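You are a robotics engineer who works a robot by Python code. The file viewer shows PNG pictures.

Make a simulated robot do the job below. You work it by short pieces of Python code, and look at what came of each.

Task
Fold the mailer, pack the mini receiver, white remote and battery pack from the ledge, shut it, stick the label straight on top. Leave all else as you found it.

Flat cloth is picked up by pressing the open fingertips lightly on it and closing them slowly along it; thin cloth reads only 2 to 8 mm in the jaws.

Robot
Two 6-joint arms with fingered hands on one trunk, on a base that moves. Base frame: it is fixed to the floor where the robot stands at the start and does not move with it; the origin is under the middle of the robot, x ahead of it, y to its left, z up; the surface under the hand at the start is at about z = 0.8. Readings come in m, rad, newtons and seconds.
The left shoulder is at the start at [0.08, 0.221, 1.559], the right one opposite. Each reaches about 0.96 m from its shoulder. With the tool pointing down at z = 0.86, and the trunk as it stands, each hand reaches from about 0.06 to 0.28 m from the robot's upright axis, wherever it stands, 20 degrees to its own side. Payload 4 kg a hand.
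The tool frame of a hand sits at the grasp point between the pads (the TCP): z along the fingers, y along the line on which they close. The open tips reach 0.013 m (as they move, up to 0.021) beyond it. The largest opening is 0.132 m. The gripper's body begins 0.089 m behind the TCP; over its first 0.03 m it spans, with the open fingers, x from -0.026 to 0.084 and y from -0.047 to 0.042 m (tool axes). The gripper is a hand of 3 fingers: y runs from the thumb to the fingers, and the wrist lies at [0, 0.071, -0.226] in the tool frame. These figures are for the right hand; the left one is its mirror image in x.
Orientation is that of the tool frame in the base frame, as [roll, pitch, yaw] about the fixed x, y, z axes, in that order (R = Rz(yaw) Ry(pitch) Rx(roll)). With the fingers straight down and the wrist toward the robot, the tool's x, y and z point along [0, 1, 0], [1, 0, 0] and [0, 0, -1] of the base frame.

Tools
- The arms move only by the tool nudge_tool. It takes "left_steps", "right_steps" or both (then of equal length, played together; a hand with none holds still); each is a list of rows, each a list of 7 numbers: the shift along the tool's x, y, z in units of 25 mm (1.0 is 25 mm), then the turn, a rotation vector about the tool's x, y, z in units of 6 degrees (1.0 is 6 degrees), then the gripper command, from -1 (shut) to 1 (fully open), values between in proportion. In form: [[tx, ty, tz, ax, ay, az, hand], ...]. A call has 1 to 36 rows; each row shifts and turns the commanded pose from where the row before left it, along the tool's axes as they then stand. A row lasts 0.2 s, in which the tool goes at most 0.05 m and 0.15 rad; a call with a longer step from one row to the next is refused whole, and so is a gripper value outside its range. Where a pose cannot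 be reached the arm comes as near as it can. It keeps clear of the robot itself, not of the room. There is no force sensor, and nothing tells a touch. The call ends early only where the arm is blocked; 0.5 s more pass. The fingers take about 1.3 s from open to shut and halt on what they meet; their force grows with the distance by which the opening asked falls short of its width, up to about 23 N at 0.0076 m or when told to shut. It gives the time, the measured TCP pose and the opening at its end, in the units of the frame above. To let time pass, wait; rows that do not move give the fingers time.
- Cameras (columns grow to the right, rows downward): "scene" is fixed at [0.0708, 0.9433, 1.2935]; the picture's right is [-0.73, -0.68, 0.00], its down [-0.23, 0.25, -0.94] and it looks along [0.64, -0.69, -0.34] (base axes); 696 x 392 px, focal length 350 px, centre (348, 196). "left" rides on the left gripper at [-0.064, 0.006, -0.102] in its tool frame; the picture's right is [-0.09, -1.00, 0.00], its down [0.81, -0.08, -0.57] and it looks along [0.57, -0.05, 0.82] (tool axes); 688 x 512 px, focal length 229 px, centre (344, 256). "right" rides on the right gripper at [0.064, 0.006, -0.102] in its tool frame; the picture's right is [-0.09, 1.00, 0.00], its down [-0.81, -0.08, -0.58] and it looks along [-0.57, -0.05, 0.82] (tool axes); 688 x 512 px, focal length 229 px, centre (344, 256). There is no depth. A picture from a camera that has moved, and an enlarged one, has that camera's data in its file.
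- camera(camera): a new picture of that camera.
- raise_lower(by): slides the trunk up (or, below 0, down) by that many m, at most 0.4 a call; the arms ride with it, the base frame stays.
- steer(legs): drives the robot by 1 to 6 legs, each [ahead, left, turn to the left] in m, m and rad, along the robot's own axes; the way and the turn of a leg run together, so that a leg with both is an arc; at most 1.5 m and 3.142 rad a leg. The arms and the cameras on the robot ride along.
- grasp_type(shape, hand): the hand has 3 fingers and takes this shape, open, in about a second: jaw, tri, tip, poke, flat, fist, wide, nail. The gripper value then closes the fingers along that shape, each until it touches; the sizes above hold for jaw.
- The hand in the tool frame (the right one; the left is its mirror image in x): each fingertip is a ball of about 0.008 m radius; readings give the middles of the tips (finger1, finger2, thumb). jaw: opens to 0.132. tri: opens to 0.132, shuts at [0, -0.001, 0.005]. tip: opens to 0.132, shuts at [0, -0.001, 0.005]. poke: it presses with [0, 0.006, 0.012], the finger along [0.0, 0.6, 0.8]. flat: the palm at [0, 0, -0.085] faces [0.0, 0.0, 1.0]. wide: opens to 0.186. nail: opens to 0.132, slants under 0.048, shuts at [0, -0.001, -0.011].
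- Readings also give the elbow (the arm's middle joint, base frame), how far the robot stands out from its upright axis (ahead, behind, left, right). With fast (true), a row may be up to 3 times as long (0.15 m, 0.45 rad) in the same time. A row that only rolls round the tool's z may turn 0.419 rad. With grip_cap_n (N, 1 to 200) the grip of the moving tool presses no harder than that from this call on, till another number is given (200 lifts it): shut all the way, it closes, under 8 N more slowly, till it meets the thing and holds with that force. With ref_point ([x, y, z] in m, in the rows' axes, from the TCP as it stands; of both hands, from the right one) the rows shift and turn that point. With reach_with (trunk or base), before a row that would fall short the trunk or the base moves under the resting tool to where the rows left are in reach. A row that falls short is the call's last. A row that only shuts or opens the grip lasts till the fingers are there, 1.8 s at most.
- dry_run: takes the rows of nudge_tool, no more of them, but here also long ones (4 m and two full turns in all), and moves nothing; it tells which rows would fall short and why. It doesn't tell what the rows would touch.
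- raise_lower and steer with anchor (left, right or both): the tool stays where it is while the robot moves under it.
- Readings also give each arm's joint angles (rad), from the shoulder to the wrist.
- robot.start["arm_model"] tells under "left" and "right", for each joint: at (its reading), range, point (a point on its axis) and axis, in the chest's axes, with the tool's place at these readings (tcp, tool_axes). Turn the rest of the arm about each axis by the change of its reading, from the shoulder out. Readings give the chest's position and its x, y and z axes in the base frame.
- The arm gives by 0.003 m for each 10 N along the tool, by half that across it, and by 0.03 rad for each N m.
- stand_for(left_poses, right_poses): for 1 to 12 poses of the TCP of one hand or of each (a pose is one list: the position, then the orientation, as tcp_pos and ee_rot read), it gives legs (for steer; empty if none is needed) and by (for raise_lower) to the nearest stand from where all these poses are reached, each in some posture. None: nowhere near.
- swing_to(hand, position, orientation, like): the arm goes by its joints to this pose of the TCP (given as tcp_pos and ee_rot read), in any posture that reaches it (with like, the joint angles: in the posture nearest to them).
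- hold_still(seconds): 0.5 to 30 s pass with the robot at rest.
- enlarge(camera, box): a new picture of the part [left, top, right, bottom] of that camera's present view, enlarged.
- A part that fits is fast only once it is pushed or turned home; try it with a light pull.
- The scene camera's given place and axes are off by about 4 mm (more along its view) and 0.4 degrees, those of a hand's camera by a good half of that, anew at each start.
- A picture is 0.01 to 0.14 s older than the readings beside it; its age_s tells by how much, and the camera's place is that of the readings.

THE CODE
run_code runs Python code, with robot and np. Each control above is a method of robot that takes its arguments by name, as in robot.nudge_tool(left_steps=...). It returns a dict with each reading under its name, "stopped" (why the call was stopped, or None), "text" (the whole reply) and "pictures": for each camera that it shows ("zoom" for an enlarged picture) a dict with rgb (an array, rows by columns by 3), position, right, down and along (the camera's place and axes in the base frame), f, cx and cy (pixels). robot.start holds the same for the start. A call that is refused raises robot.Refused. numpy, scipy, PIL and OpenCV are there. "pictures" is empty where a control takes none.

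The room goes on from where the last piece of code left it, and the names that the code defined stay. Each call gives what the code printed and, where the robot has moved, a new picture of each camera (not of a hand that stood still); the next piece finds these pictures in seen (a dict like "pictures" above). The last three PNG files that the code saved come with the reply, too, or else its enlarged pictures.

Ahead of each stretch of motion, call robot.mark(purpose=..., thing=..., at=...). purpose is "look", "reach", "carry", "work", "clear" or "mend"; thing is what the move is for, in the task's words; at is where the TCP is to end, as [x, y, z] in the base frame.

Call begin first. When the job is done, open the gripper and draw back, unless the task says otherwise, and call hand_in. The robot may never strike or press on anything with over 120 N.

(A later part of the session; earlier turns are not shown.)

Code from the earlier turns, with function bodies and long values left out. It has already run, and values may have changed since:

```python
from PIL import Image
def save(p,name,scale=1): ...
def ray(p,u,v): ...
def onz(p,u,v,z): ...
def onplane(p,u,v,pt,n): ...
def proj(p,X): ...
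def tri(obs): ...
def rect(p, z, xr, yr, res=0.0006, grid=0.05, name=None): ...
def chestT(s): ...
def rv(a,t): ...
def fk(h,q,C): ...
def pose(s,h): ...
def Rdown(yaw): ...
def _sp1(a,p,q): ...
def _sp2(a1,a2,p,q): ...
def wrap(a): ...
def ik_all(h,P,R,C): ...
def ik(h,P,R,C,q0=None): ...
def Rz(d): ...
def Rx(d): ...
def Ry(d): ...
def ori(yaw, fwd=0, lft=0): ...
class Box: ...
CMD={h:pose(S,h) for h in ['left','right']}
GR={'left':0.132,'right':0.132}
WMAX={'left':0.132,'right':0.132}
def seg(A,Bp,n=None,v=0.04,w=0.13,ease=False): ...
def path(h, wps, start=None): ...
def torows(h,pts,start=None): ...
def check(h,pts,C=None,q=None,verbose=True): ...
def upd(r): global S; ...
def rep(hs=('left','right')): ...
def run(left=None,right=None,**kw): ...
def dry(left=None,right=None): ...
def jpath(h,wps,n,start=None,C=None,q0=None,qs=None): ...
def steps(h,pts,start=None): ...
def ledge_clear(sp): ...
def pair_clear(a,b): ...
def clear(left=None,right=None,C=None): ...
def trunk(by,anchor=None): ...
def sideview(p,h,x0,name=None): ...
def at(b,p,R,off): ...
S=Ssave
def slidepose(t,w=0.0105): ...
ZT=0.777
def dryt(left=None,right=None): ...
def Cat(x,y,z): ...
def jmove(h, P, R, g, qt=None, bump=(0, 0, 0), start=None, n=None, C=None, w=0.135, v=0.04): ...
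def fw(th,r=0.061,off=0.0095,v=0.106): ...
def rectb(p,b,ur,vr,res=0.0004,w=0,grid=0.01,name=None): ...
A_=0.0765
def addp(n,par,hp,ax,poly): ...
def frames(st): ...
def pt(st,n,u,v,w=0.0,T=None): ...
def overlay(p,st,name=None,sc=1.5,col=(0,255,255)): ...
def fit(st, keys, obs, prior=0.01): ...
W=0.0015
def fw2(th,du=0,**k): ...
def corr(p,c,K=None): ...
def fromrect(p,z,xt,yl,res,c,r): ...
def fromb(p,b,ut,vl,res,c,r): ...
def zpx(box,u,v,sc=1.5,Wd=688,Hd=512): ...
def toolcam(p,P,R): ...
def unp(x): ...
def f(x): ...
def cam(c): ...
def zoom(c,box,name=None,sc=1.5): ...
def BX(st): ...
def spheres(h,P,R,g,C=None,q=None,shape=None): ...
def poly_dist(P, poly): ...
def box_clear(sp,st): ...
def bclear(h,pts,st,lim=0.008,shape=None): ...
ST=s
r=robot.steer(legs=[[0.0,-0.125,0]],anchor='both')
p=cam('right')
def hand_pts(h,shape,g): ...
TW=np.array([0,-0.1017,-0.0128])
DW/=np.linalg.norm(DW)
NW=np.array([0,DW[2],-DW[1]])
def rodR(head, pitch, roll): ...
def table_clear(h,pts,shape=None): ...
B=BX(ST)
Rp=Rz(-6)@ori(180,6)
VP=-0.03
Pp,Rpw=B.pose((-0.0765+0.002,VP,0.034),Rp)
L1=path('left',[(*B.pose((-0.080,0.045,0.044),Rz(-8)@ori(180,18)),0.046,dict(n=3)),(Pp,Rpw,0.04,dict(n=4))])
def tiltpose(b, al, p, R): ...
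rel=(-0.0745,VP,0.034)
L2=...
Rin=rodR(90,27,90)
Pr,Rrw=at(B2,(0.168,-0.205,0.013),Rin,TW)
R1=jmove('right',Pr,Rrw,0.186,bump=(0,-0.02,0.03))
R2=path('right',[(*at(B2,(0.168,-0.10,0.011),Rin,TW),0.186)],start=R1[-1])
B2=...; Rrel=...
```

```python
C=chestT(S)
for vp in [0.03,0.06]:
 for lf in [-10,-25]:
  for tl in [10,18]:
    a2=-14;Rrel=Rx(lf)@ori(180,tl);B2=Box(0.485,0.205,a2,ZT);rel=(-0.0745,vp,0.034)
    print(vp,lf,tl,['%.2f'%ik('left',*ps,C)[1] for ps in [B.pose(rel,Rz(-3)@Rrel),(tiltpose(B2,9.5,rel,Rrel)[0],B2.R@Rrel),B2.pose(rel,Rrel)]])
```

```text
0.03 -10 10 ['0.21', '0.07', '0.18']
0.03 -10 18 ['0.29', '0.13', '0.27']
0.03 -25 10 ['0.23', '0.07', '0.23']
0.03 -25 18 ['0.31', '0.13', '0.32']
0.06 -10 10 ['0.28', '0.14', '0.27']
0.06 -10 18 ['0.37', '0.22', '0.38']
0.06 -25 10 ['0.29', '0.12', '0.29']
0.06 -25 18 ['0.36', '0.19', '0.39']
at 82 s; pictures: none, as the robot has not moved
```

```python
rel=np.array((-0.074,0.035,0.034));Rrel=Rx(-5)@ori(180,14)
Pp,Rpw=B.pose(rel,Rz(-2)@Rrel)
L1=path('left',[(*B.pose((-0.079,0.06,0.042),Rz(-5)@ori(180,21)),0.046,dict(n=2)),(Pp,Rpw,0.035,dict(n=3)),(Pp,Rpw,0.0,dict(n=1))]);m,_=check('left',L1);bclear('left',L1[:-1],ST)
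robot.mark(purpose='reach',thing='mailer front wall',at=[float(x) for x in Pp])
run(L1,grip_cap_n=10);print(S['left_fingertips']);overlay(cam('right'),ST,'a.png')
```

```text
left rows 6 min margin 0.22 at 5 max dq 0.15 q end [ 0.1  -0.06  0.    1.89  0.39 -0.95  2.78]
left near: {}
left P [0.5058 0.2753 0.8118] err mm [-0.8  0.1  0.8] rot deg [ 0.  -0.4 -0.3] w 0.0019
[[-0.012, 0.0095, -0.0118], [0.0126, 0.0092, -0.0111], [0.0001, -0.0093, -0.0119]]
at 86 s; pictures: scene, left, a.png
```

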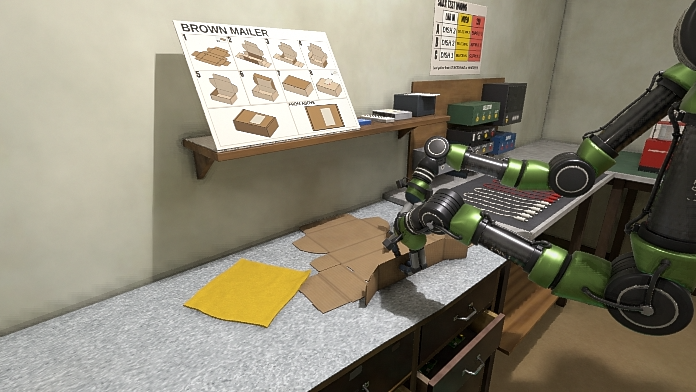

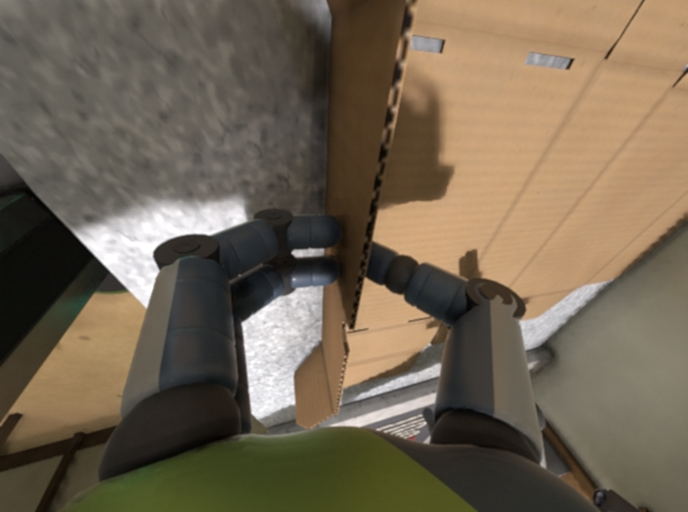

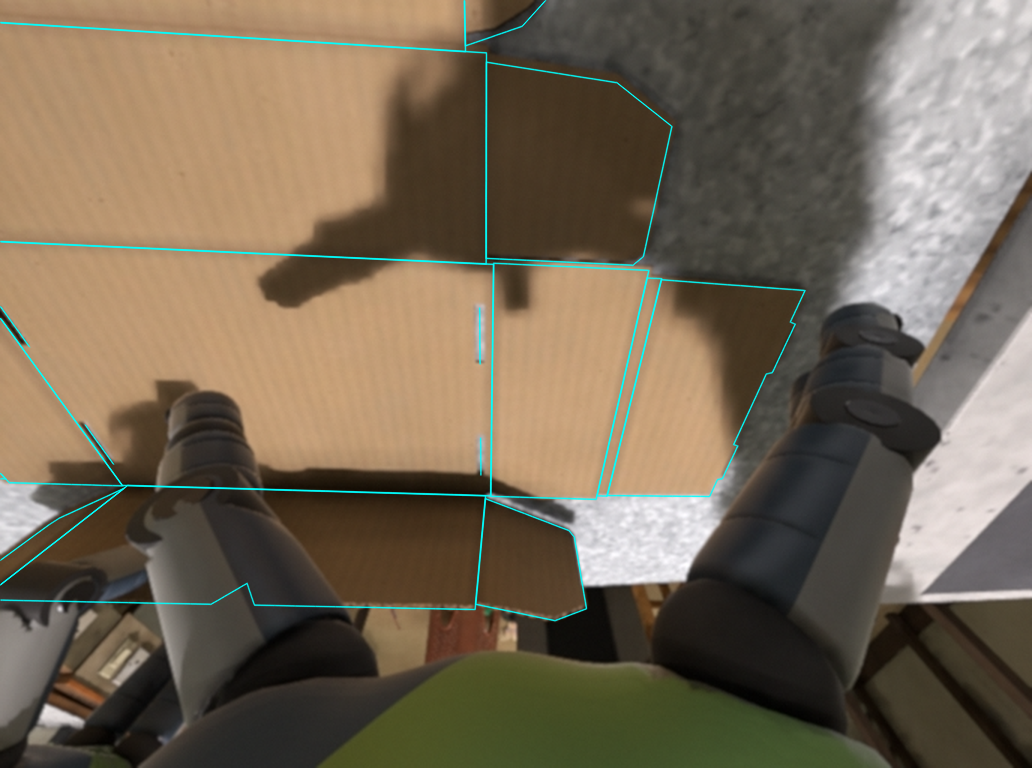

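```python
B2=Box(0.485,0.205,-13.3,ZT)
L2=path('left',[(*Box(0.525,0.217,-12.5,ZT).pose(rel+np.array([0,0,0.005]),Rrel),0,dict(n=5)),(tiltpose(B2,9.5,rel,Rrel)[0],B2.R@Rx(-2.5)@Ry(3)@Rrel,0,dict(n=7))]);m,_=check('left',L2)
Pr,Rrw=at(B2,(0.168,-0.205,0.014),Rin,TW)
R1=jmove('right',Pr+[0,0,0.02],Rrw,0.186,bump=(0.0,-0.03,0.05),n=13);R1+=path('right',[(Pr,Rrw,0.186,dict(n=2))],start=R1[-1]);check('right',R1);table_clear('right',R1);print(steps('right',R1))
def st_at(t):
    if t<5: a=(t+1)/5;return dict(ST,x=ST['x']+(0.525-ST['x'])*a,y=ST['y']+(0.217-ST['y'])*a,ang=-11.3-1.2*a)
    a=min(1,(t-4)/7);al=9.5*a;b=Box(0.525-0.04*a,0.217-0.012*a,-12.5-0.8*a,ZT);c=tiltpose(b,al,(0,0,0),np.eye(3))[0];return dict(ST,x=c[0],y=c[1],z=c[2]-ZT,ang=b.ang,pitch=al,roll=-2.5*a)
bclear('right',R1,[st_at(i) for i in range(len(R1))],lim=0.02);clear(L2,R1)
robot.mark(purpose='carry',thing='mailer',at=[float(x) for x in L2[-1][0]])
if m>0.05:
    run(L2,R1);ps17=zoom('scene',[270,200,500,345]);ST1=st_at(20);overlay(ps17,ST1,'a.png');pr15=cam('right');overlay(pr15,ST1,'b.png')
```

```text
left rows 12 min margin 0.06 at 11 max dq 0.04 q end [ 0.06 -0.18  0.    2.23  0.32 -1.22  2.94]
right rows 15 min margin 0.31 at 14 max dq 0.19 q end [ 0.22  0.37  0.    1.05  1.11 -1.45 -0.13]
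right table clear 9mm row14 sph25
(np.float64(0.03197702503118143), np.float64(0.13275046941917776))
right near: {'eKR': '16mm row10 sph33'}
clear ledgeL,ledgeR,pair,zL,zR [0.266 0.083 0.089 0.81  0.783] at [ 0  3  0  0 14]
left P [0.4332 0.2528 0.8838] err mm [ 0.4 -0.5  0.9] rot deg [ 0.1  0.  -0.4] w 0.0002
right P [ 0.6642 -0.1047  0.8184] err mm [-5.9 -0.6  0.3] rot deg [ 0.1  0.2 -0.3] w 0.1855
at 90 s; pictures: scene, right, left, a.png, b.png
```

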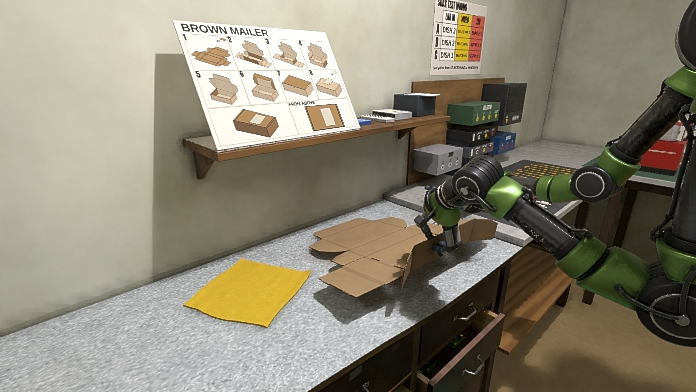

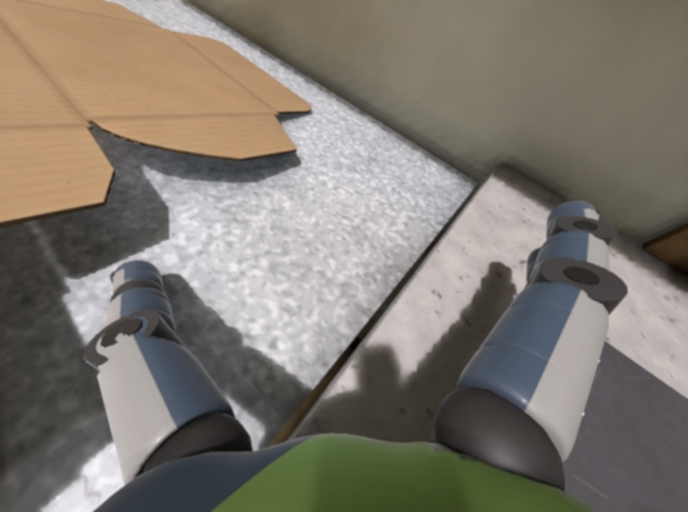

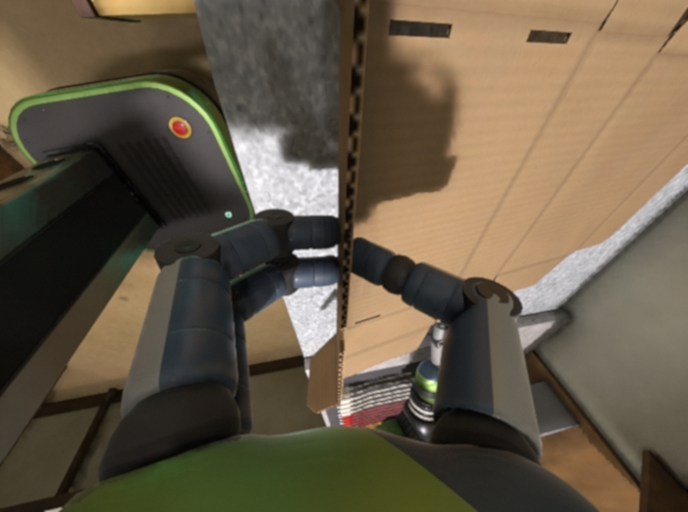

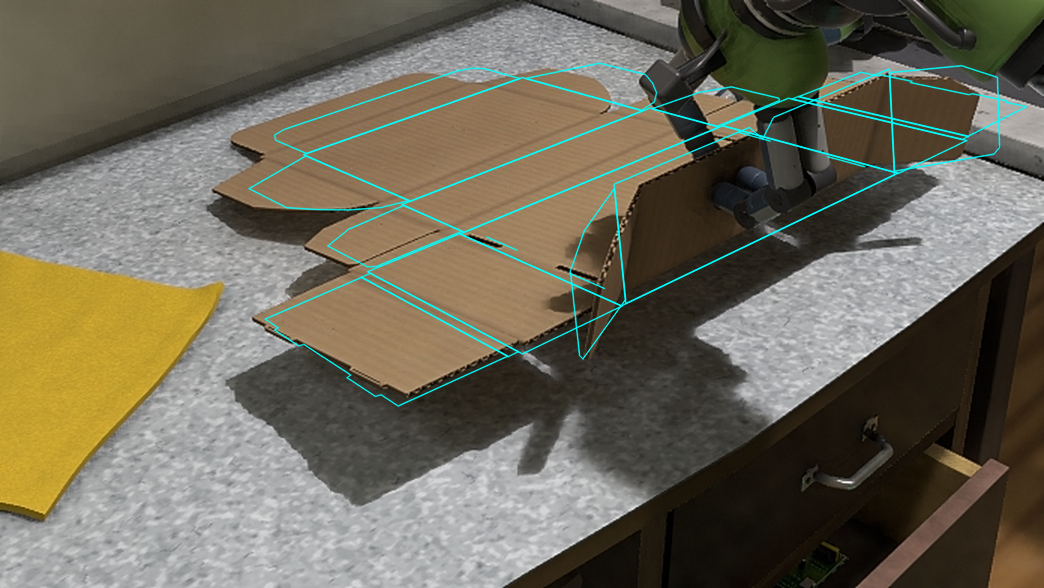

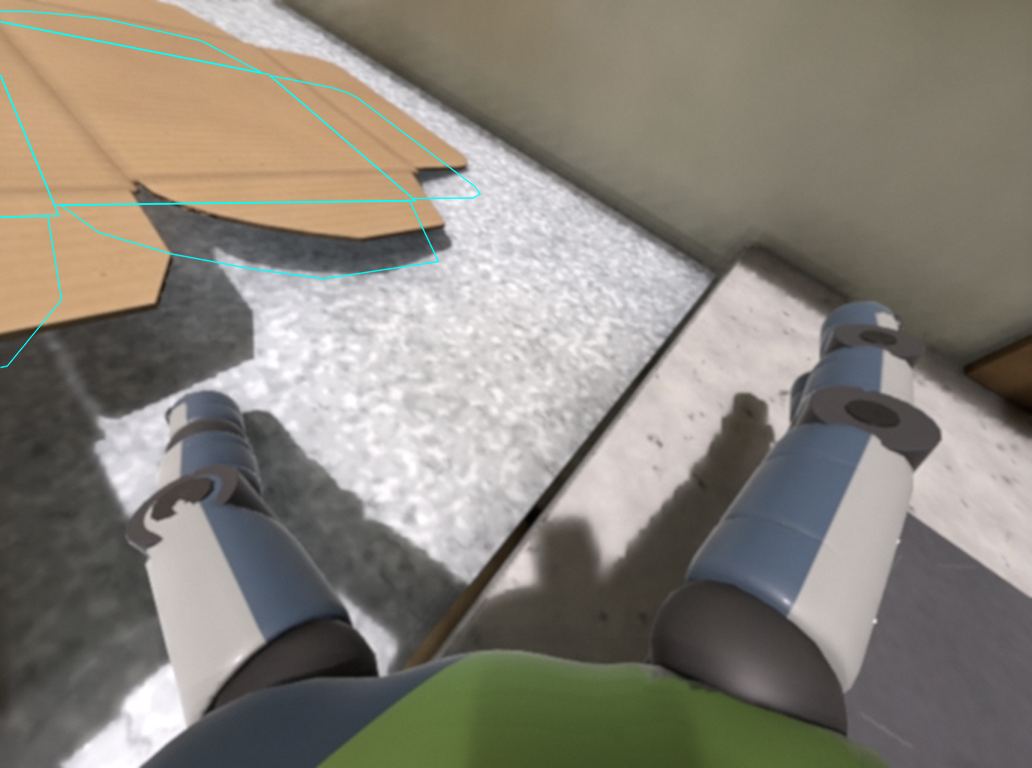

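```python
CMD['right']=(CMD['right'][0]+[-0.005,0,0],CMD['right'][1])
pl15=cam('left')
obs=[(ps17,1.5,'iL',(.071,.274,W),(253,319)),(ps17,1.5,'iL',(-.071,.274,W),(409,394)),(ps17,1.5,'dL',(.27,.1765,W),(213,189)),(ps17,1.5,'eKL',(.1315,.192,W),(305,244)),(ps17,1.5,'base',(.056,.1165,W),(472,235)),(ps17,1.5,'F',(-.1495,.1195),(638,184)),(ps17,1.5,'eFR',(-.1315,-.192),(978,96)),(ps17,1.5,'dR',(.27,-.1765,W),(557,68)),
(pr15,1.5,'dR',(.27,-.1765,W),(444,225)),(pr15,1.5,'eKR',(.1315,-.192,W),(157,301)),(pr15,1.5,'eKR',(.1435,-.168,W),(171,254)),(pr15,1.5,'lid',(.1505,-.113,W),(134,182)),(pr15,1.5,'tuck',(.298,-.109,W),(416,171)),
(pl15,1,'base',(-.056,.1165,W),(391,27)),(pl15,1,'base',(-.025,.1165,W),(450,30)),(pl15,1,'base',(.025,.1165,W),(529,36)),(pl15,1,'base',(.056,.1165,W),(571,38))]
ST1=fit(ST1,['x','y','z','ang','pitch','roll','F','K','lid','eFR'],obs,prior=0.03);overlay(pr15,ST1,'b.png')
for m in [('lid',.155,-.112),('lid',.168,-.112),('dR',.168,-.147),('eKR',.1435,-.168),('K',A_,-.12)]: print(m,pt(ST1,*m))
print(pose(S,'right')[0]+pose(S,'right')[1]@TW)
```

```text
{'x': 0.5055, 'y': 0.2069, 'z': 0.0586, 'ang': -8.3, 'pitch': 9.8, 'roll': -0.1, 'F': 74.1, 'K': 1.3, 'lid': -0.4, 'eFR': -28.4} res mm [1.8 1.2 1.  1.  1.9 0.8 2.3 4.1 2.8 1.2 0.9 0.5 0.9 1.2 0.6 0.9 1.4]
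('lid', 0.155, -0.112) [0.6407 0.0738 0.8096]
('lid', 0.168, -0.112) [0.6534 0.072  0.8075]
('dR', 0.168, -0.147) [0.6483 0.0373 0.8076]
('eKR', 0.1435, -0.168) [0.6213 0.0201 0.8114]
('K', 0.0765, -0.12) [0.5627 0.0772 0.8212]
[ 0.5956 -0.0334  0.7916]
at 90 s; pictures: b.png
```

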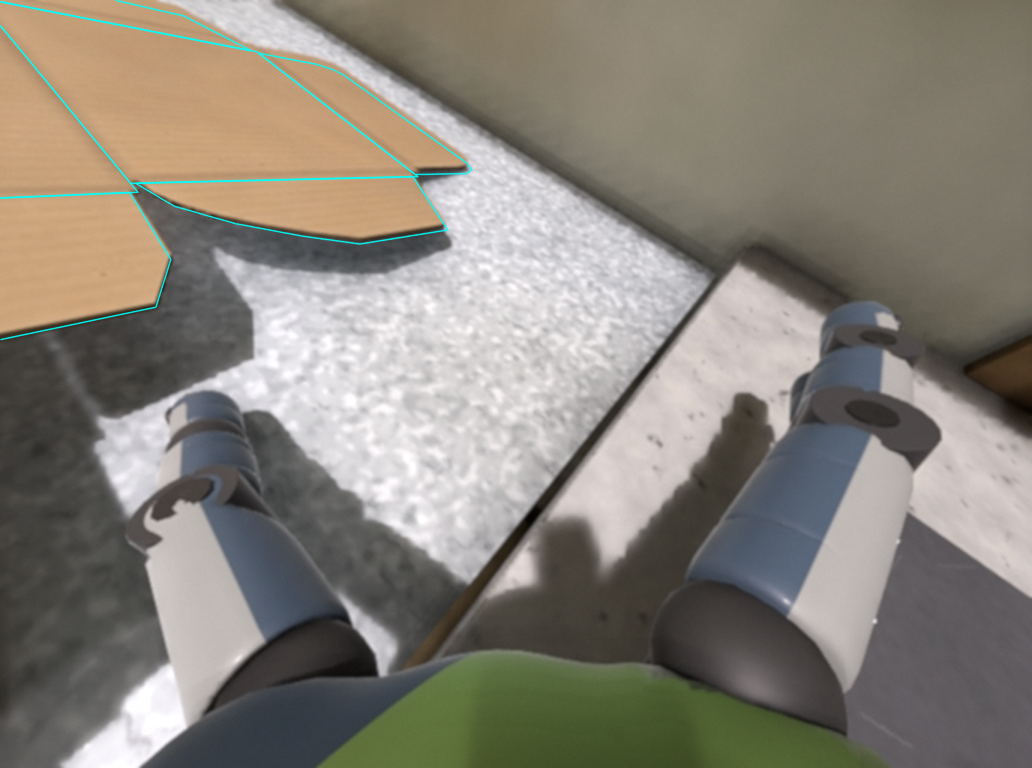

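```python
B3=Box(0.503,0.2075,-8.3,ZT)
R2=path('right',[(*at(B3,(0.160,-0.195,0.012),Rin,TW),0.186,dict(n=2)),(*at(B3,(0.163,-0.098,0.011),Rin,TW),0.186,dict(n=5))]);check('right',R2);table_clear('right',R2);bclear('right',R2,ST1)
robot.mark(purpose='reach',thing='mailer back wall',at=[float(x) for x in R2[-1][0]])
run(right=R2)
Pd,Rd=B3.pose((-0.078,0.036,0.0335),Rz(-5)@Rx(-5)@ori(180,7))
L3=path('left',[(Pd,Rd,0,dict(n=7,ease=True))]);check('left',L3)
robot.mark(purpose='carry',thing='mailer',at=[float(x) for x in Pd])
run(L3);ST2=dict(ST,x=0.503,y=0.2075,ang=-8.3,F=85,K=18);ps18=zoom('scene',[270,200,500,345]);overlay(ps18,ST2,'a.png');pr16=cam('right');overlay(pr16,ST2,'b.png');pl16=cam('left');overlay(pl16,ST2,'c.png')
```

```text
right rows 7 min margin 0.08 at 6 max dq 0.20 q end [-0.01  0.62  0.    0.63  1.17 -1.25 -0.23]
right table clear 6mm row6 sph25
right near: {'K': '3mm row6 sph28', 'lid': '1mm row6 sph27', 'eKR': '-2mm row6 sph29', 'dR': '-6mm row6 sph29'}
right P [0.7261 0.021  0.8153] err mm [ 1.3 -1.3  0.2] rot deg [-0.   0.2 -0.2] w 0.1855
left rows 7 min margin 0.07 at 0 max dq 0.03 q end [ 0.03 -0.2   0.    2.06  0.28 -1.08  2.89]
left P [0.4304 0.2559 0.8126] err mm [-0.6  1.5  2.1] rot deg [-0.1 -0.2 -0.3] w 0.0001
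at 94 s; pictures: scene, right, left, a.png, b.png, c.png
```

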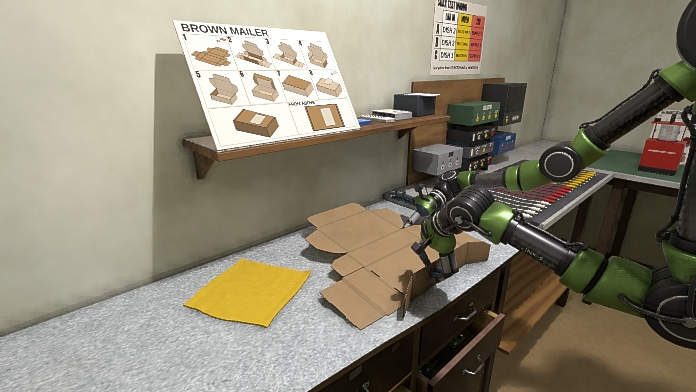

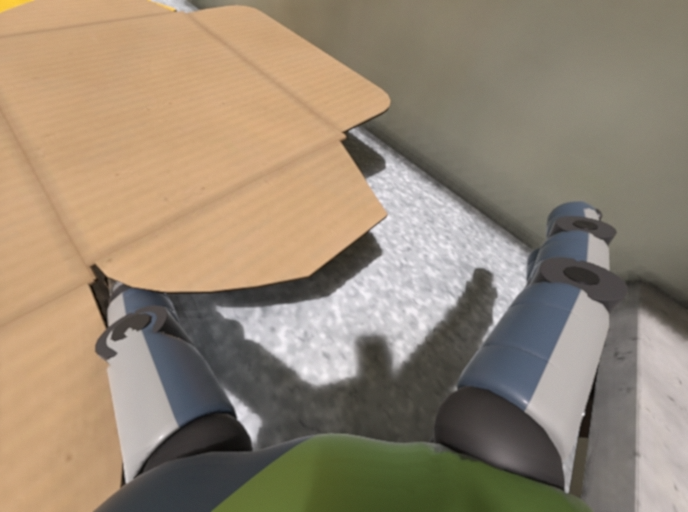

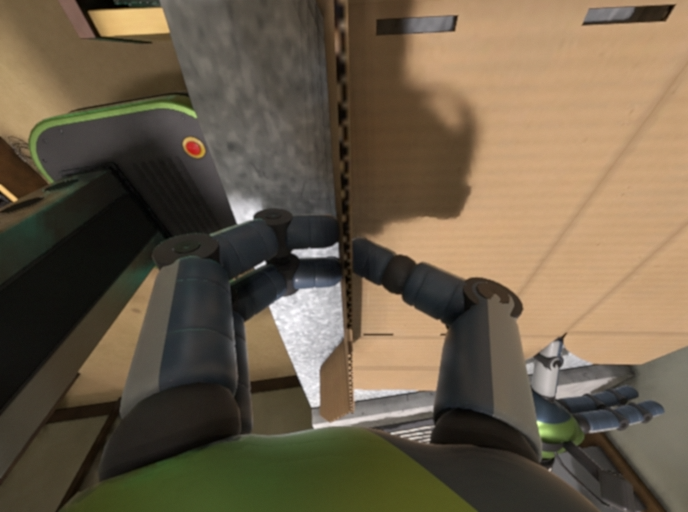

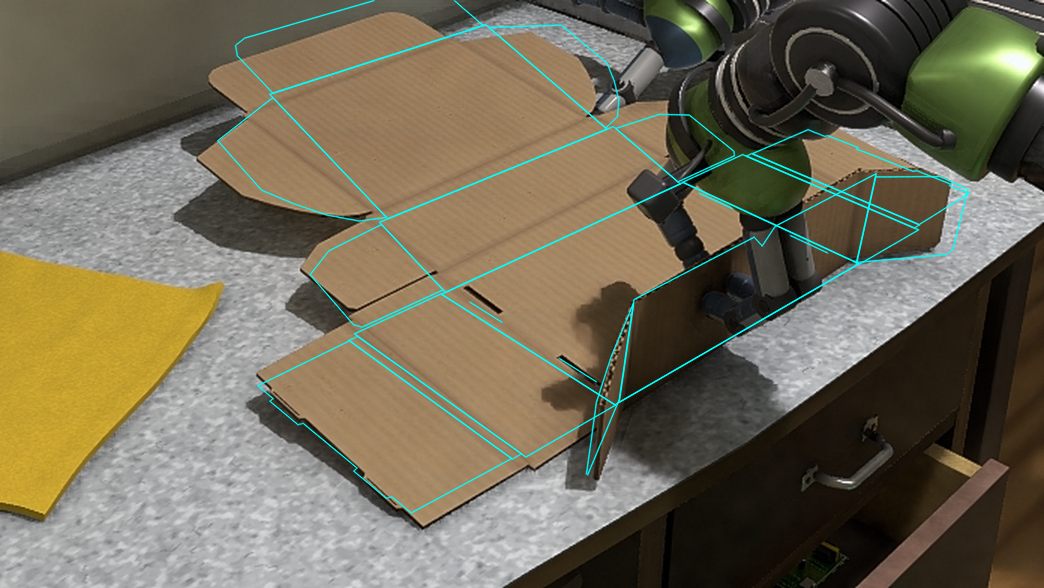

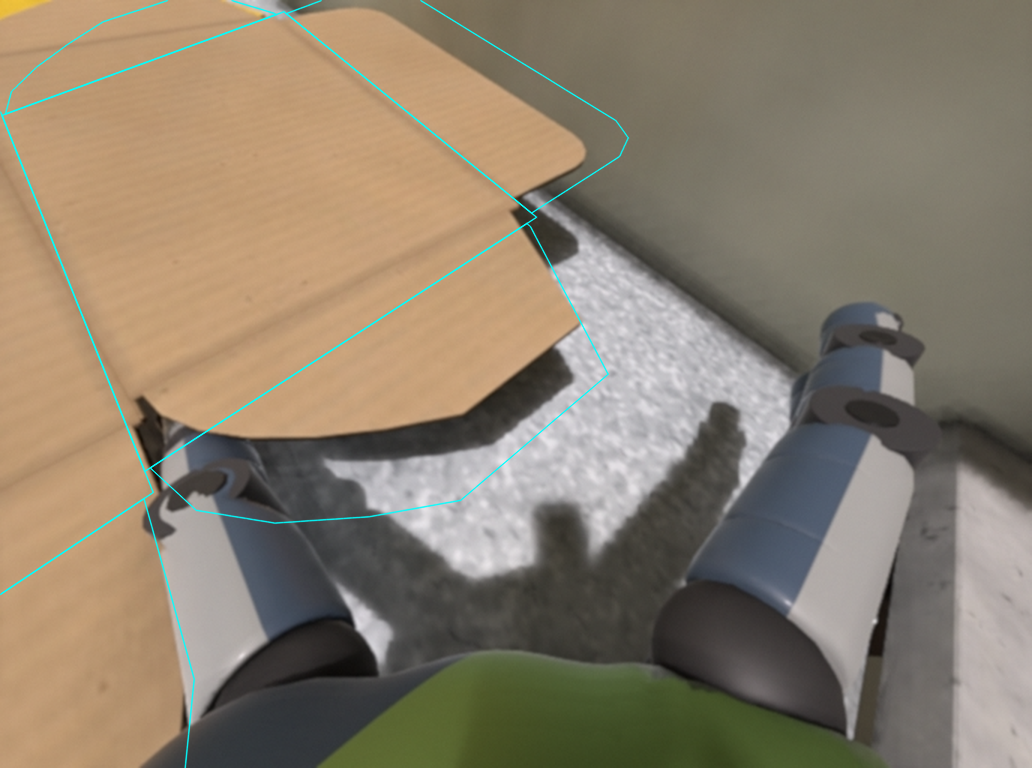

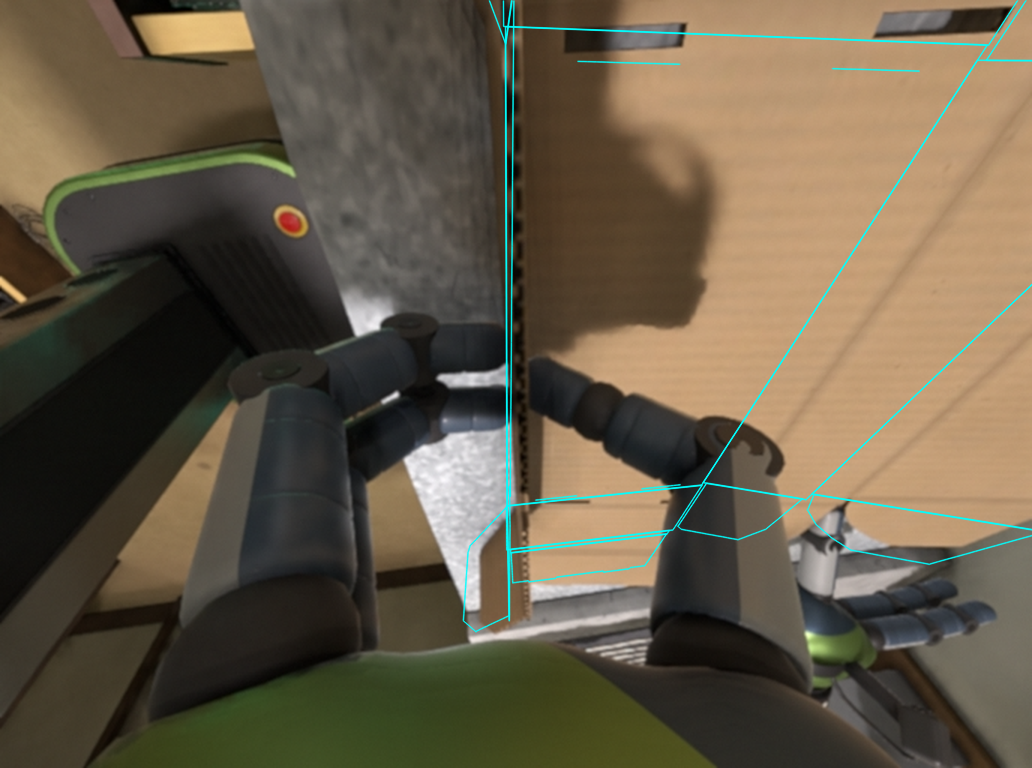

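```python
obs=[(ps18,1.5,'iL',(.071,.274,W),(257,375)),(ps18,1.5,'iL',(-.071,.274,W),(423,525)),(ps18,1.5,'dL',(.27,.1765,W),(197,158)),(ps18,1.5,'eKL',(.1315,.192,W),(301,269)),(ps18,1.5,'base',(.056,.1165,W),(466,287)),(ps18,1.5,'F',(-.1495,.1195),(634,300)),(ps18,1.5,'eFR',(-.1315,-.192),(947,184)),(ps18,1.5,'dR',(.27,-.1765,W),(522,32)),
(pr16,1,'dR',(.27,-.1765,W),(387,214)),(pr16,1,'dR',(.213,-.1765,W),(310,275)),(pr16,1,'lid',(.1505,-.113,W),(94,264)),(pr16,1,'tuck',(.298,-.109,W),(343,132)),
(pl16,1,'base',(-.056,.1165,W),(377,27)),(pl16,1,'base',(-.025,.1165,W),(457,23)),(pl16,1,'base',(.025,.1165,W),(586,17)),(pl16,1,'base',(.056,.1165,W),(672,13))]
ST2=fit(dict(ST2,K=0,pitch=-5,z=0.008),['x','y','z','ang','pitch','roll','F','K','lid','dR'],obs,prior=0.03)
T=frames(ST2);X=pose(S,'right')[0]+pose(S,'right')[1]@TW;print('tip in lid frame',(X-T['lid'][:3,3])@T['lid'][:3,:3]);bclear('right',[(*pose(S,'right'),0.186)],ST2)
```

```text
{'x': 0.5062, 'y': 0.2142, 'z': 0.0103, 'ang': -4.8, 'pitch': -8.1, 'roll': 0.2, 'F': 94.4, 'K': 1.8, 'lid': -0.6, 'dR': -0.8} res mm [1.3 1.3 2.5 1.4 0.9 1.7 1.7 3.9 1.  0.3 2.4 0.7 0.5 0.8 0.9 1.9]
tip in lid frame [ 0.1544 -0.1143 -0.0208]
right near: {'K': '6mm row0 sph27', 'eKR': '-8mm row0 sph29', 'dR': '1mm row0 sph27'}
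at 94 s; pictures: none, as the robot has not moved
```

```python
P,R=CMD['left']
L=path('left',[(P+[-0.004,-0.003,0.0],Rz(-2)@R,0,dict(n=4))]);check('left',L)
robot.mark(purpose='carry',thing='mailer',at=[float(x) for x in L[-1][0]])
run(L,grip_cap_n=23);ps18=zoom('scene',[270,200,500,345]);overlay(ps18,ST2,'a.png');pr16=cam('right');pl16=cam('left');print(S['left_fingertips'])
```

```text
left rows 4 min margin 0.12 at 0 max dq 0.02 q end [ 0.03 -0.21  0.    2.06  0.31 -1.09  2.86]
left P [0.4273 0.253  0.8101] err mm [ 0.3  1.6 -0.4] rot deg [-0.1  0.1  0.1] w 0.0004
[[-0.0118, 0.0102, -0.0111], [0.0124, 0.0068, -0.0126], [-0.0003, -0.0069, -0.014]]
at 95 s; pictures: scene, left, a.png
```

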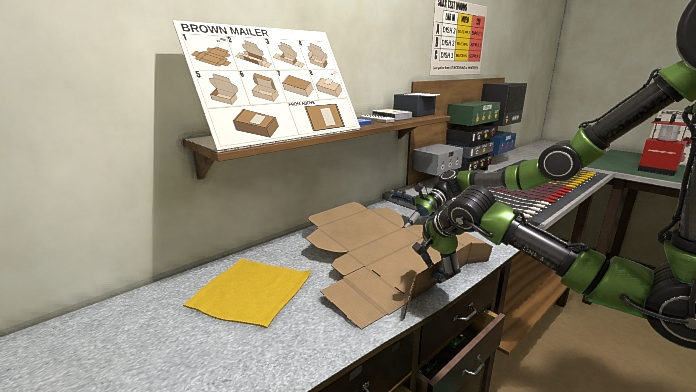

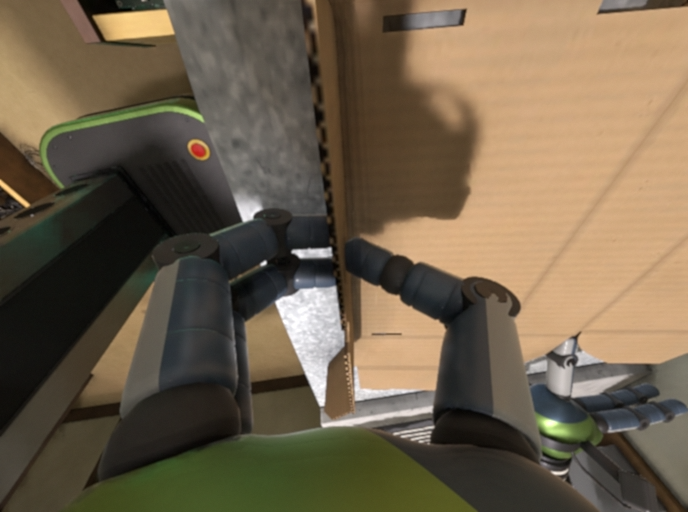

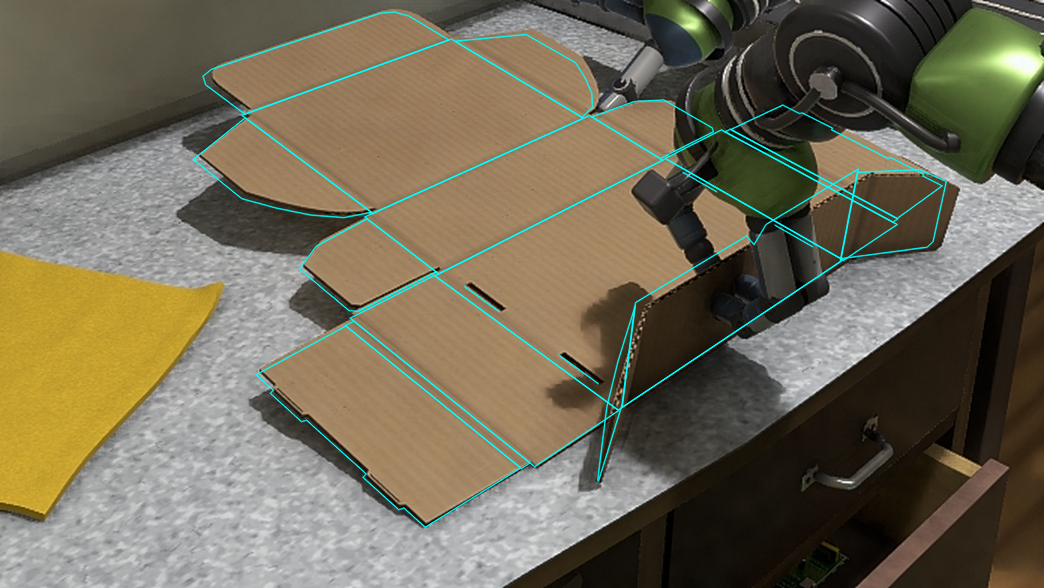

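```python
B=Box(0.5035,0.2125,-5.6,ZT);STk=dict(x=0.5035,y=0.2125,ang=-5.6,F=87,eFL=-28,eFR=-28,K=20)
def Lhold(g,uth,tilt,yz,vth=-0.075,press=0.005):
    # left hand astride the front wall, thumb tip at (uth,vth) on the floor
    R=Rz(yz)@ori(180,tilt);tip=np.array([0,-(g/2+0.0085),0.0045]);ext=np.interp(g,[0.08,0.115],[0.0115,0.008])
    return (*at(B,(uth,vth,ext-press),R,tip),g)
hold0=Lhold(0.132,0.028,-1.5,-21,press=0.0065)
P,R=CMD['left']
L1=path('left',[(P+[0.003,0,0.003],R,0.03,dict(n=1)),(P+[0.018,-0.04,0.014],Rz(-5)@R,0.10,dict(n=3)),(hold0[0]+[0,0,0.035],hold0[1],0.132,dict(n=3))])
L2=path('left',[(*hold0,dict(n=4))],start=L1[-1]);check('left',L1+L2);bclear('left',L1[1:],dict(ST2,x=0.5035,y=0.2125,ang=-5.6));bclear('left',L2,STk,shape='jaw')
def krod(th,r,v,pitch,roll,head,b=None,off=0.0098):
    t=np.radians(th);return (*at(b or B,(A_+r*np.cos(t)+off*np.sin(t),v,-0.0015+r*np.sin(t)-off*np.cos(t)),rodR(head,pitch,roll),TW),0.186)
print(B.inv(CMD['right'][0]+CMD['right'][1]@TW))
KT=[(18,.092,-.104,25,90,86),(26,.094,-.098,23,90,86),(36,.094,-.096,20,90,88),(46,.094,-.095,18,90,90),(56,.092,-.095,17,90,93),(66,.090,-.094,17,90,96),(76,.086,-.092,18,90,99),(86,.080,-.090,20,88,102),(96,.072,-.087,23,84,103),(106,.066,-.084,27,78,103),(116,.062,-.080,31,70,102),(126,.060,-.077,35,62,100),(134,.060,-.075,38,56,98),(141,.060,-.075,40,52,96),(147,.060,-.075,41,50,95)]
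RK=[krod(*k) for k in KT];check('right',RK);print([round(ik('right',p[0],p[1],chestT(S))[1],2) for p in RK]);table_clear('right',RK);print(steps('right',RK))
HT={66:(0.132,0.028,-1.5,-21,.0065),76:(0.115,0.012,-1.5,-21,.0065),86:(0.09,-0.010,-1,-21,.006),96:(0.06,-0.032,1,-21,.005),106:(0.035,-0.048,5,-20,.003),116:(0.02,-0.056,11,-19,.001),126:(0.018,-0.057,17,-18,-.002),134:(0.018,-0.057,22,-17,-.004),141:(0.018,-0.057,26,-16,-.006),147:(0.018,-0.057,28,-16,-.007)}
LK=[Lhold(*HT[k[0]][:4],press=HT[k[0]][4]) if k[0] in HT else hold0 for k in KT];check('left',LK,q=ik('left',*hold0[:2],chestT(S))[0])
for k,l,r in zip(KT,LK,RK):
    s=dict(STk,K=k[0]);a=box_clear(spheres('left',*l,shape='jaw'),s);b=box_clear(spheres('right',*r),s)
    print(k[0],'L',{n:'%.0f/%d'%(d*1000,i) for n,(d,i) in a.items() if d<0.006},'R',{n:'%.0f/%d'%(d*1000,i) for n,(d,i) in b.items() if d<0.004},'pair %.3f'%pair_clear(spheres('left',*l,shape='jaw'),spheres('right',*r)))
```

```text
left rows 11 min margin 0.08 at 6 max dq 0.06 q end [-0.24 -0.02  0.    1.84  0.15 -1.17  2.91]
left near: {'F': '5mm row5 sph10'}
left near: {'base': '-7mm row3 sph25', 'F': '-12mm row3 sph12'}
[ 0.1582 -0.1106  0.011 ]
right rows 15 min margin 0.06 at 0 max dq 0.23 q end [-0.19  0.28  0.    1.45  0.79 -1.5   0.95]
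[np.float64(0.06), np.float64(0.09), np.float64(0.09), np.float64(0.1), np.float64(0.12), np.float64(0.14), np.float64(0.17), np.float64(0.19), np.float64(0.25), np.float64(0.33), np.float64(0.42), np.float64(0.47), np.float64(0.49), np.float64(0.5), np.float64(0.51)]
right table clear 12mm row0 sph25
(np.float64(0.01855683194724014), np.float64(0.17575022209697527))
left rows 15 min margin -0.03 at 13 max dq 0.15 q end [-0.32 -0.38  0.    2.    0.12 -0.44  3.01]
18 L {'base': '-7/25', 'F': '-12/12'} R {'lid': '-4/26', 'dR': '-10/27'} pair 0.126
26 L {'base': '-7/25', 'F': '-12/12'} R {'lid': '-7/27', 'dR': '-9/27'} pair 0.126
36 L {'base': '-7/25', 'F': '-12/12'} R {'lid': '-7/27', 'dR': '-9/28'} pair 0.121
46 L {'base': '-7/25', 'F': '-12/12'} R {'lid': '-6/27', 'dR': '-11/28'} pair 0.113
56 L {'base': '-7/25', 'F': '-12/12'} R {'lid': '-4/27', 'dR': '-12/29'} pair 0.101
66 L {'base': '-7/25', 'F': '-12/12'} R {'lid': '-3/27', 'dR': '-10/29'} pair 0.089
76 L {'base': '-7/25', 'F': '-1/12'} R {'lid': '-1/27', 'dR': '-6/29'} pair 0.079
86 L {'base': '-4/25'} R {'K': '2/33', 'lid': '-0/33', 'dR': '-1/29'} pair 0.075
96 L {'base': '-2/25'} R {'K': '-1/33', 'lid': '1/25', 'dR': '3/29'} pair 0.074
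106 L {'base': '-2/33'} R {'K': '-1/33', 'lid': '3/25'} pair 0.075
116 L {'base': '-1/33', 'F': '0/7'} R {'K': '-1/33'} pair 0.075
126 L {'base': '0/7', 'F': '-1/7'} R {'K': '-0/33'} pair 0.072
134 L {'base': '-1/7', 'F': '-2/7', 'lid': '4/3', 'tuck': '4/3'} R {'K': '0/25'} pair 0.068
141 L {'base': '-2/7', 'F': '-2/7', 'lid': '-15/3', 'tuck': '-17/3'} R {'K': '0/25'} pair 0.065
147 L {'base': '-2/7', 'F': '-3/7', 'lid': '-22/3', 'tuck': '-31/3'} R {'K': '0/25'} pair 0.063
at 95 s; pictures: none, as the robot has not moved
```

```python
hold0=Lhold(0.132,0.016,-1.5,-22,press=0.0065)
L1=path('left',[(P+[0.003,0,0.003],R,0.03,dict(n=1)),(P+[0.012,-0.04,0.014],Rz(-5)@R,0.10,dict(n=3)),(hold0[0]+[0,0,0.035],hold0[1],0.132,dict(n=3))])
robot.mark(purpose='reach',thing='mailer floor',at=[float(x) for x in hold0[0]])
run(L1);upd(robot.grasp_type(shape='jaw',hand='left'))
run(path('left',[(*hold0,dict(n=5))]))
robot.mark(purpose='work',thing='mailer back wall',at=[float(x) for x in RK[-1][0]])
KT[0]=(17,.092,-.104,25,90,86);KT[1]=(26,.095,-.100,23,90,86);KT[2]=(36,.095,-.099,20,90,88);KT[3]=(46,.094,-.098,18,90,90)
RK=[krod(*k) for k in KT]
run(right=path('right',[(*p,dict(n=2)) for p in RK[:5]]))
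ps19=zoom('scene',[270,170,500,345]);s=dict(STk,K=60);overlay(ps19,s,'a.png');pr17=cam('right');overlay(pr17,s,'b.png');pl17=cam('left');overlay(pl17,s,'c.png');rep()
```

```text
left P [0.4466 0.1701 0.8222] err mm [ 0.4 -0.6  2.3] rot deg [ 0.2 -0.3 -0.3] w 0.1266
left P [0.4469 0.17   0.7887] err mm [ 0.7 -0.7  3.8] rot deg [-0.6 -1.7 -0.2] w 0.1314
right P [0.7124 0.0411 0.865 ] err mm [ 2.2 -2.7  1.2] rot deg [-0.1 -0.2 -0.1] w 0.1855
left P [0.4468 0.1699 0.7886] err mm [ 0.6 -0.8  3.7] rot deg [-0.3 -1.8 -0.2] w 0.1309
right P [0.7124 0.0411 0.865 ] err mm [ 2.2 -2.7  1.2] rot deg [-0.1 -0.2 -0.1] w 0.1855
at 103 s; pictures: scene, right, left, a.png, b.png, c.png
```

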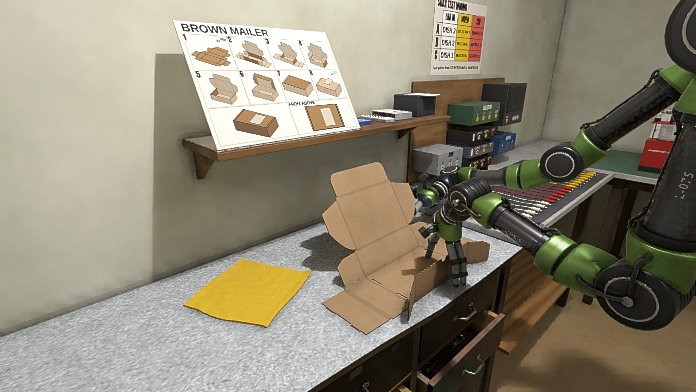

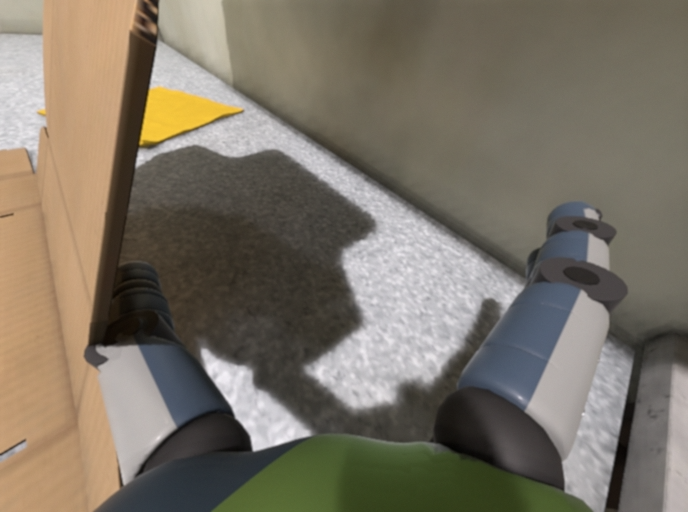

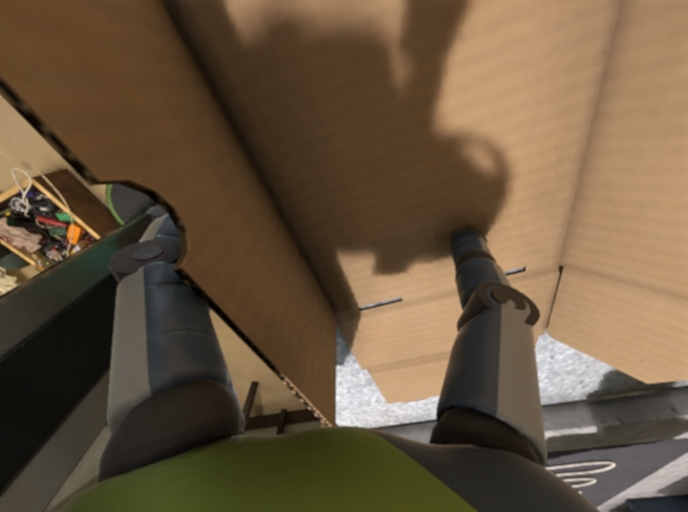

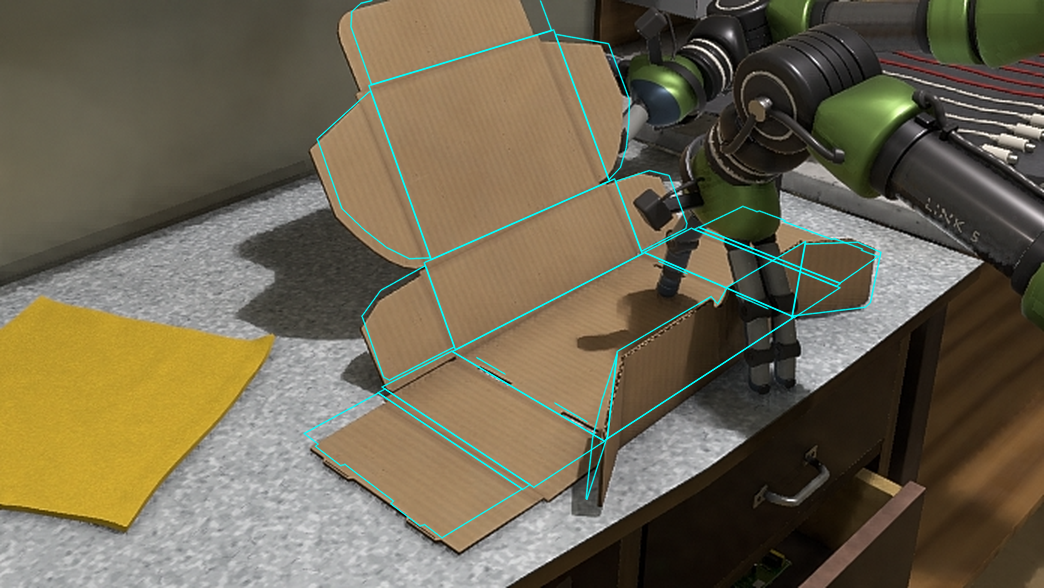

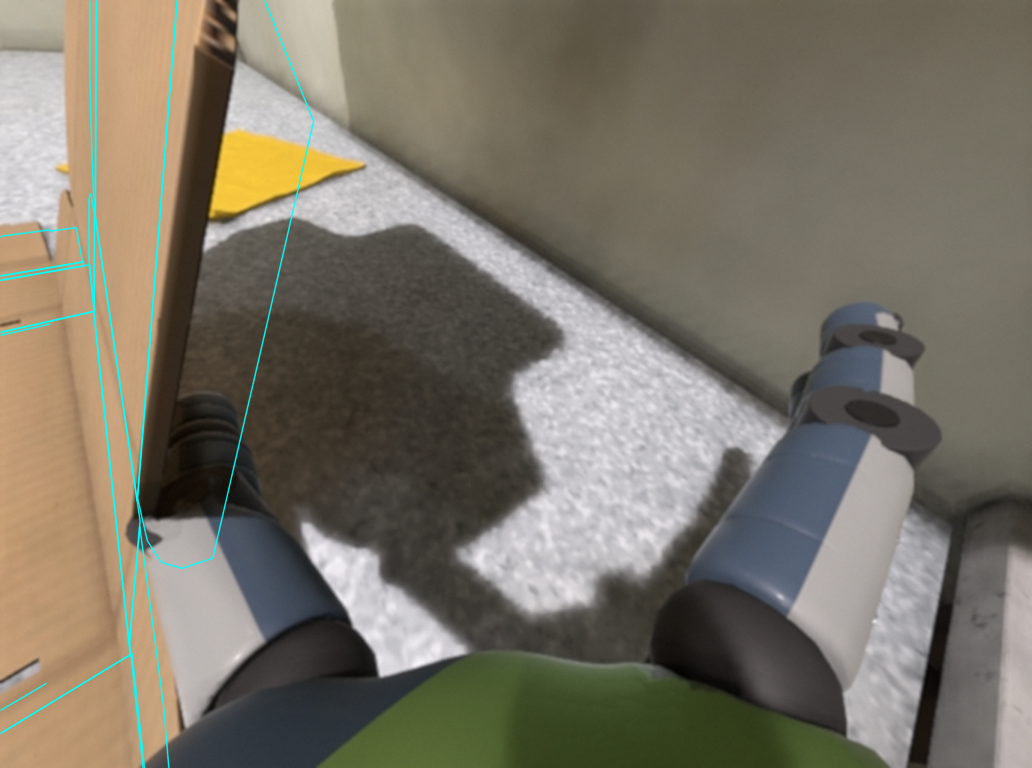

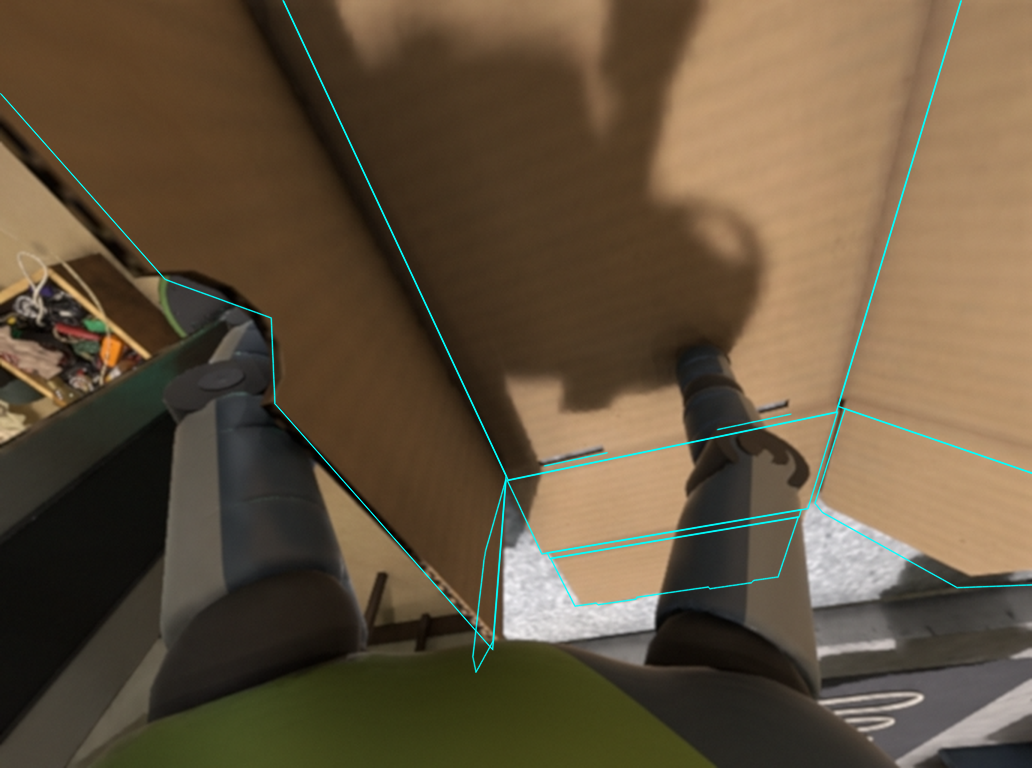

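```python
obs=[(ps19,1.5,'iL',(.071,.274,W),(311,447)),(ps19,1.5,'iL',(-.071,.274,W),(460,551)),(ps19,1.5,'dL',(.27,.1765,W),(311,148)),(ps19,1.5,'eKL',(.1315,.192,W),(361,328)),(ps19,1.5,'F',(-.1495,.1195),(622,355)),(ps19,1.5,'eFR',(-.1315,-.192),(874,251)),(ps19,1.5,'dR',(.27,-.1765,W),(608,44)),(ps19,1.5,'tuck',(.298,.109),(361,91)),(ps19,1.5,'tuck',(.298,-.109),(535,37)),(ps19,1.5,'lid',(.1505,-.113),(605,181)),
(pl17,1,'base',(-.056,-.1165,W),(361,308)),(pl17,1,'base',(-.025,-.1165,W),(402,300)),(pl17,1,'base',(.056,-.1165,W),(525,269)),(pl17,1,'iR',(-.071,-.274,W),(388,403)),(pl17,1,'eKR',(.1315,-.192),(647,383))]
ST3=fit(dict(STk,K=58),['x','y','ang','F','K','lid','dR','eKR','eFR'],obs,prior=0.03)
T=frames(ST3);X=pose(S,'right')[0]+pose(S,'right')[1]@TW;print('tip in lid frame',(X-T['lid'][:3,3])@T['lid'][:3,:3]);bclear('right',[(*pose(S,'right'),0.186)],ST3)
print(BX(ST3).inv(pose(S,'left')[0]+pose(S,'left')[1]@np.array(S['left_fingertips'][2])))
```

```text
{'x': 0.4986, 'y': 0.2178, 'ang': -3.4, 'F': 90.3, 'K': 59.0, 'lid': -2.2, 'dR': 16.9, 'eKR': -0.0, 'eFR': -28.4} res mm [1.  1.5 0.9 2.8 0.5 2.4 2.  2.9 1.8 2.6 0.4 1.3 1.3 1.1 0.5]
tip in lid frame [ 0.1712 -0.1075 -0.0168]
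right near: {'lid': '6mm row0 sph26', 'dR': '3mm row0 sph29'}
[ 0.0163 -0.0799  0.006 ]
at 103 s; pictures: none, as the robot has not moved
```

```python
B=BX(ST3)
HT={66:(0.132,0.016,-1.5,-24,.0065),76:(0.115,0.004,-1.5,-24,.0065),86:(0.09,-0.014,-1,-24,.006),96:(0.06,-0.034,1,-24,.005),106:(0.035,-0.049,5,-24,.003),116:(0.02,-0.056,11,-24,.001),126:(0.018,-0.057,17,-24,-.002),134:(0.018,-0.057,22,-24,-.004),141:(0.018,-0.057,26,-24,-.006),147:(0.018,-0.057,28,-24,-.007)}
KT2=[(k[0],k[1],k[2]+0.002,k[3],k[4],k[5]-2) for k in KT[5:]]
RK=[krod(*k) for k in KT2];LK=[Lhold(*HT[k[0]][:4],vth=-0.079,press=HT[k[0]][4]) for k in KT2]
Rr=path('right',[(*p,dict(n=2)) for p in RK[:5]]);L=path('left',[(*p,dict(n=2)) for p in LK[:5]]);m1,_=check('right',Rr);m2,_=check('left',L);check('left',LK)
if min(m1,m2)>0.03:
    run(L,Rr)
    ps20=zoom('scene',[290,130,510,345]);s=dict(ST3,K=106,lid=0);overlay(ps20,s,'a.png',2);pr18=cam('right');overlay(pr18,s,'b.png');pl18=cam('left');overlay(pl18,s,'c.png')
```

```text
right rows 10 min margin 0.12 at 0 max dq 0.09 q end [-0.08  0.46  0.    1.06  1.09 -1.55  0.15]
left rows 10 min margin 0.06 at 7 max dq 0.04 q end [-0.3  -0.16  0.    1.96  0.15 -1.03  2.94]
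left rows 10 min margin 0.06 at 3 max dq 0.14 q end [-0.25 -0.37  0.    1.99  0.45 -0.49  2.65]
left P [0.4216 0.1547 0.7934] err mm [-0.1  0.8  5.7] rot deg [ 0.7  0.6 -0.5] w 0.0999
right P [0.6534 0.0811 0.8548] err mm [ 3.3 -0.9  1.4] rot deg [ 0.3 -0.  -0.3] w 0.1855
at 105 s; pictures: scene, right, left, a.png, b.png, c.png
```

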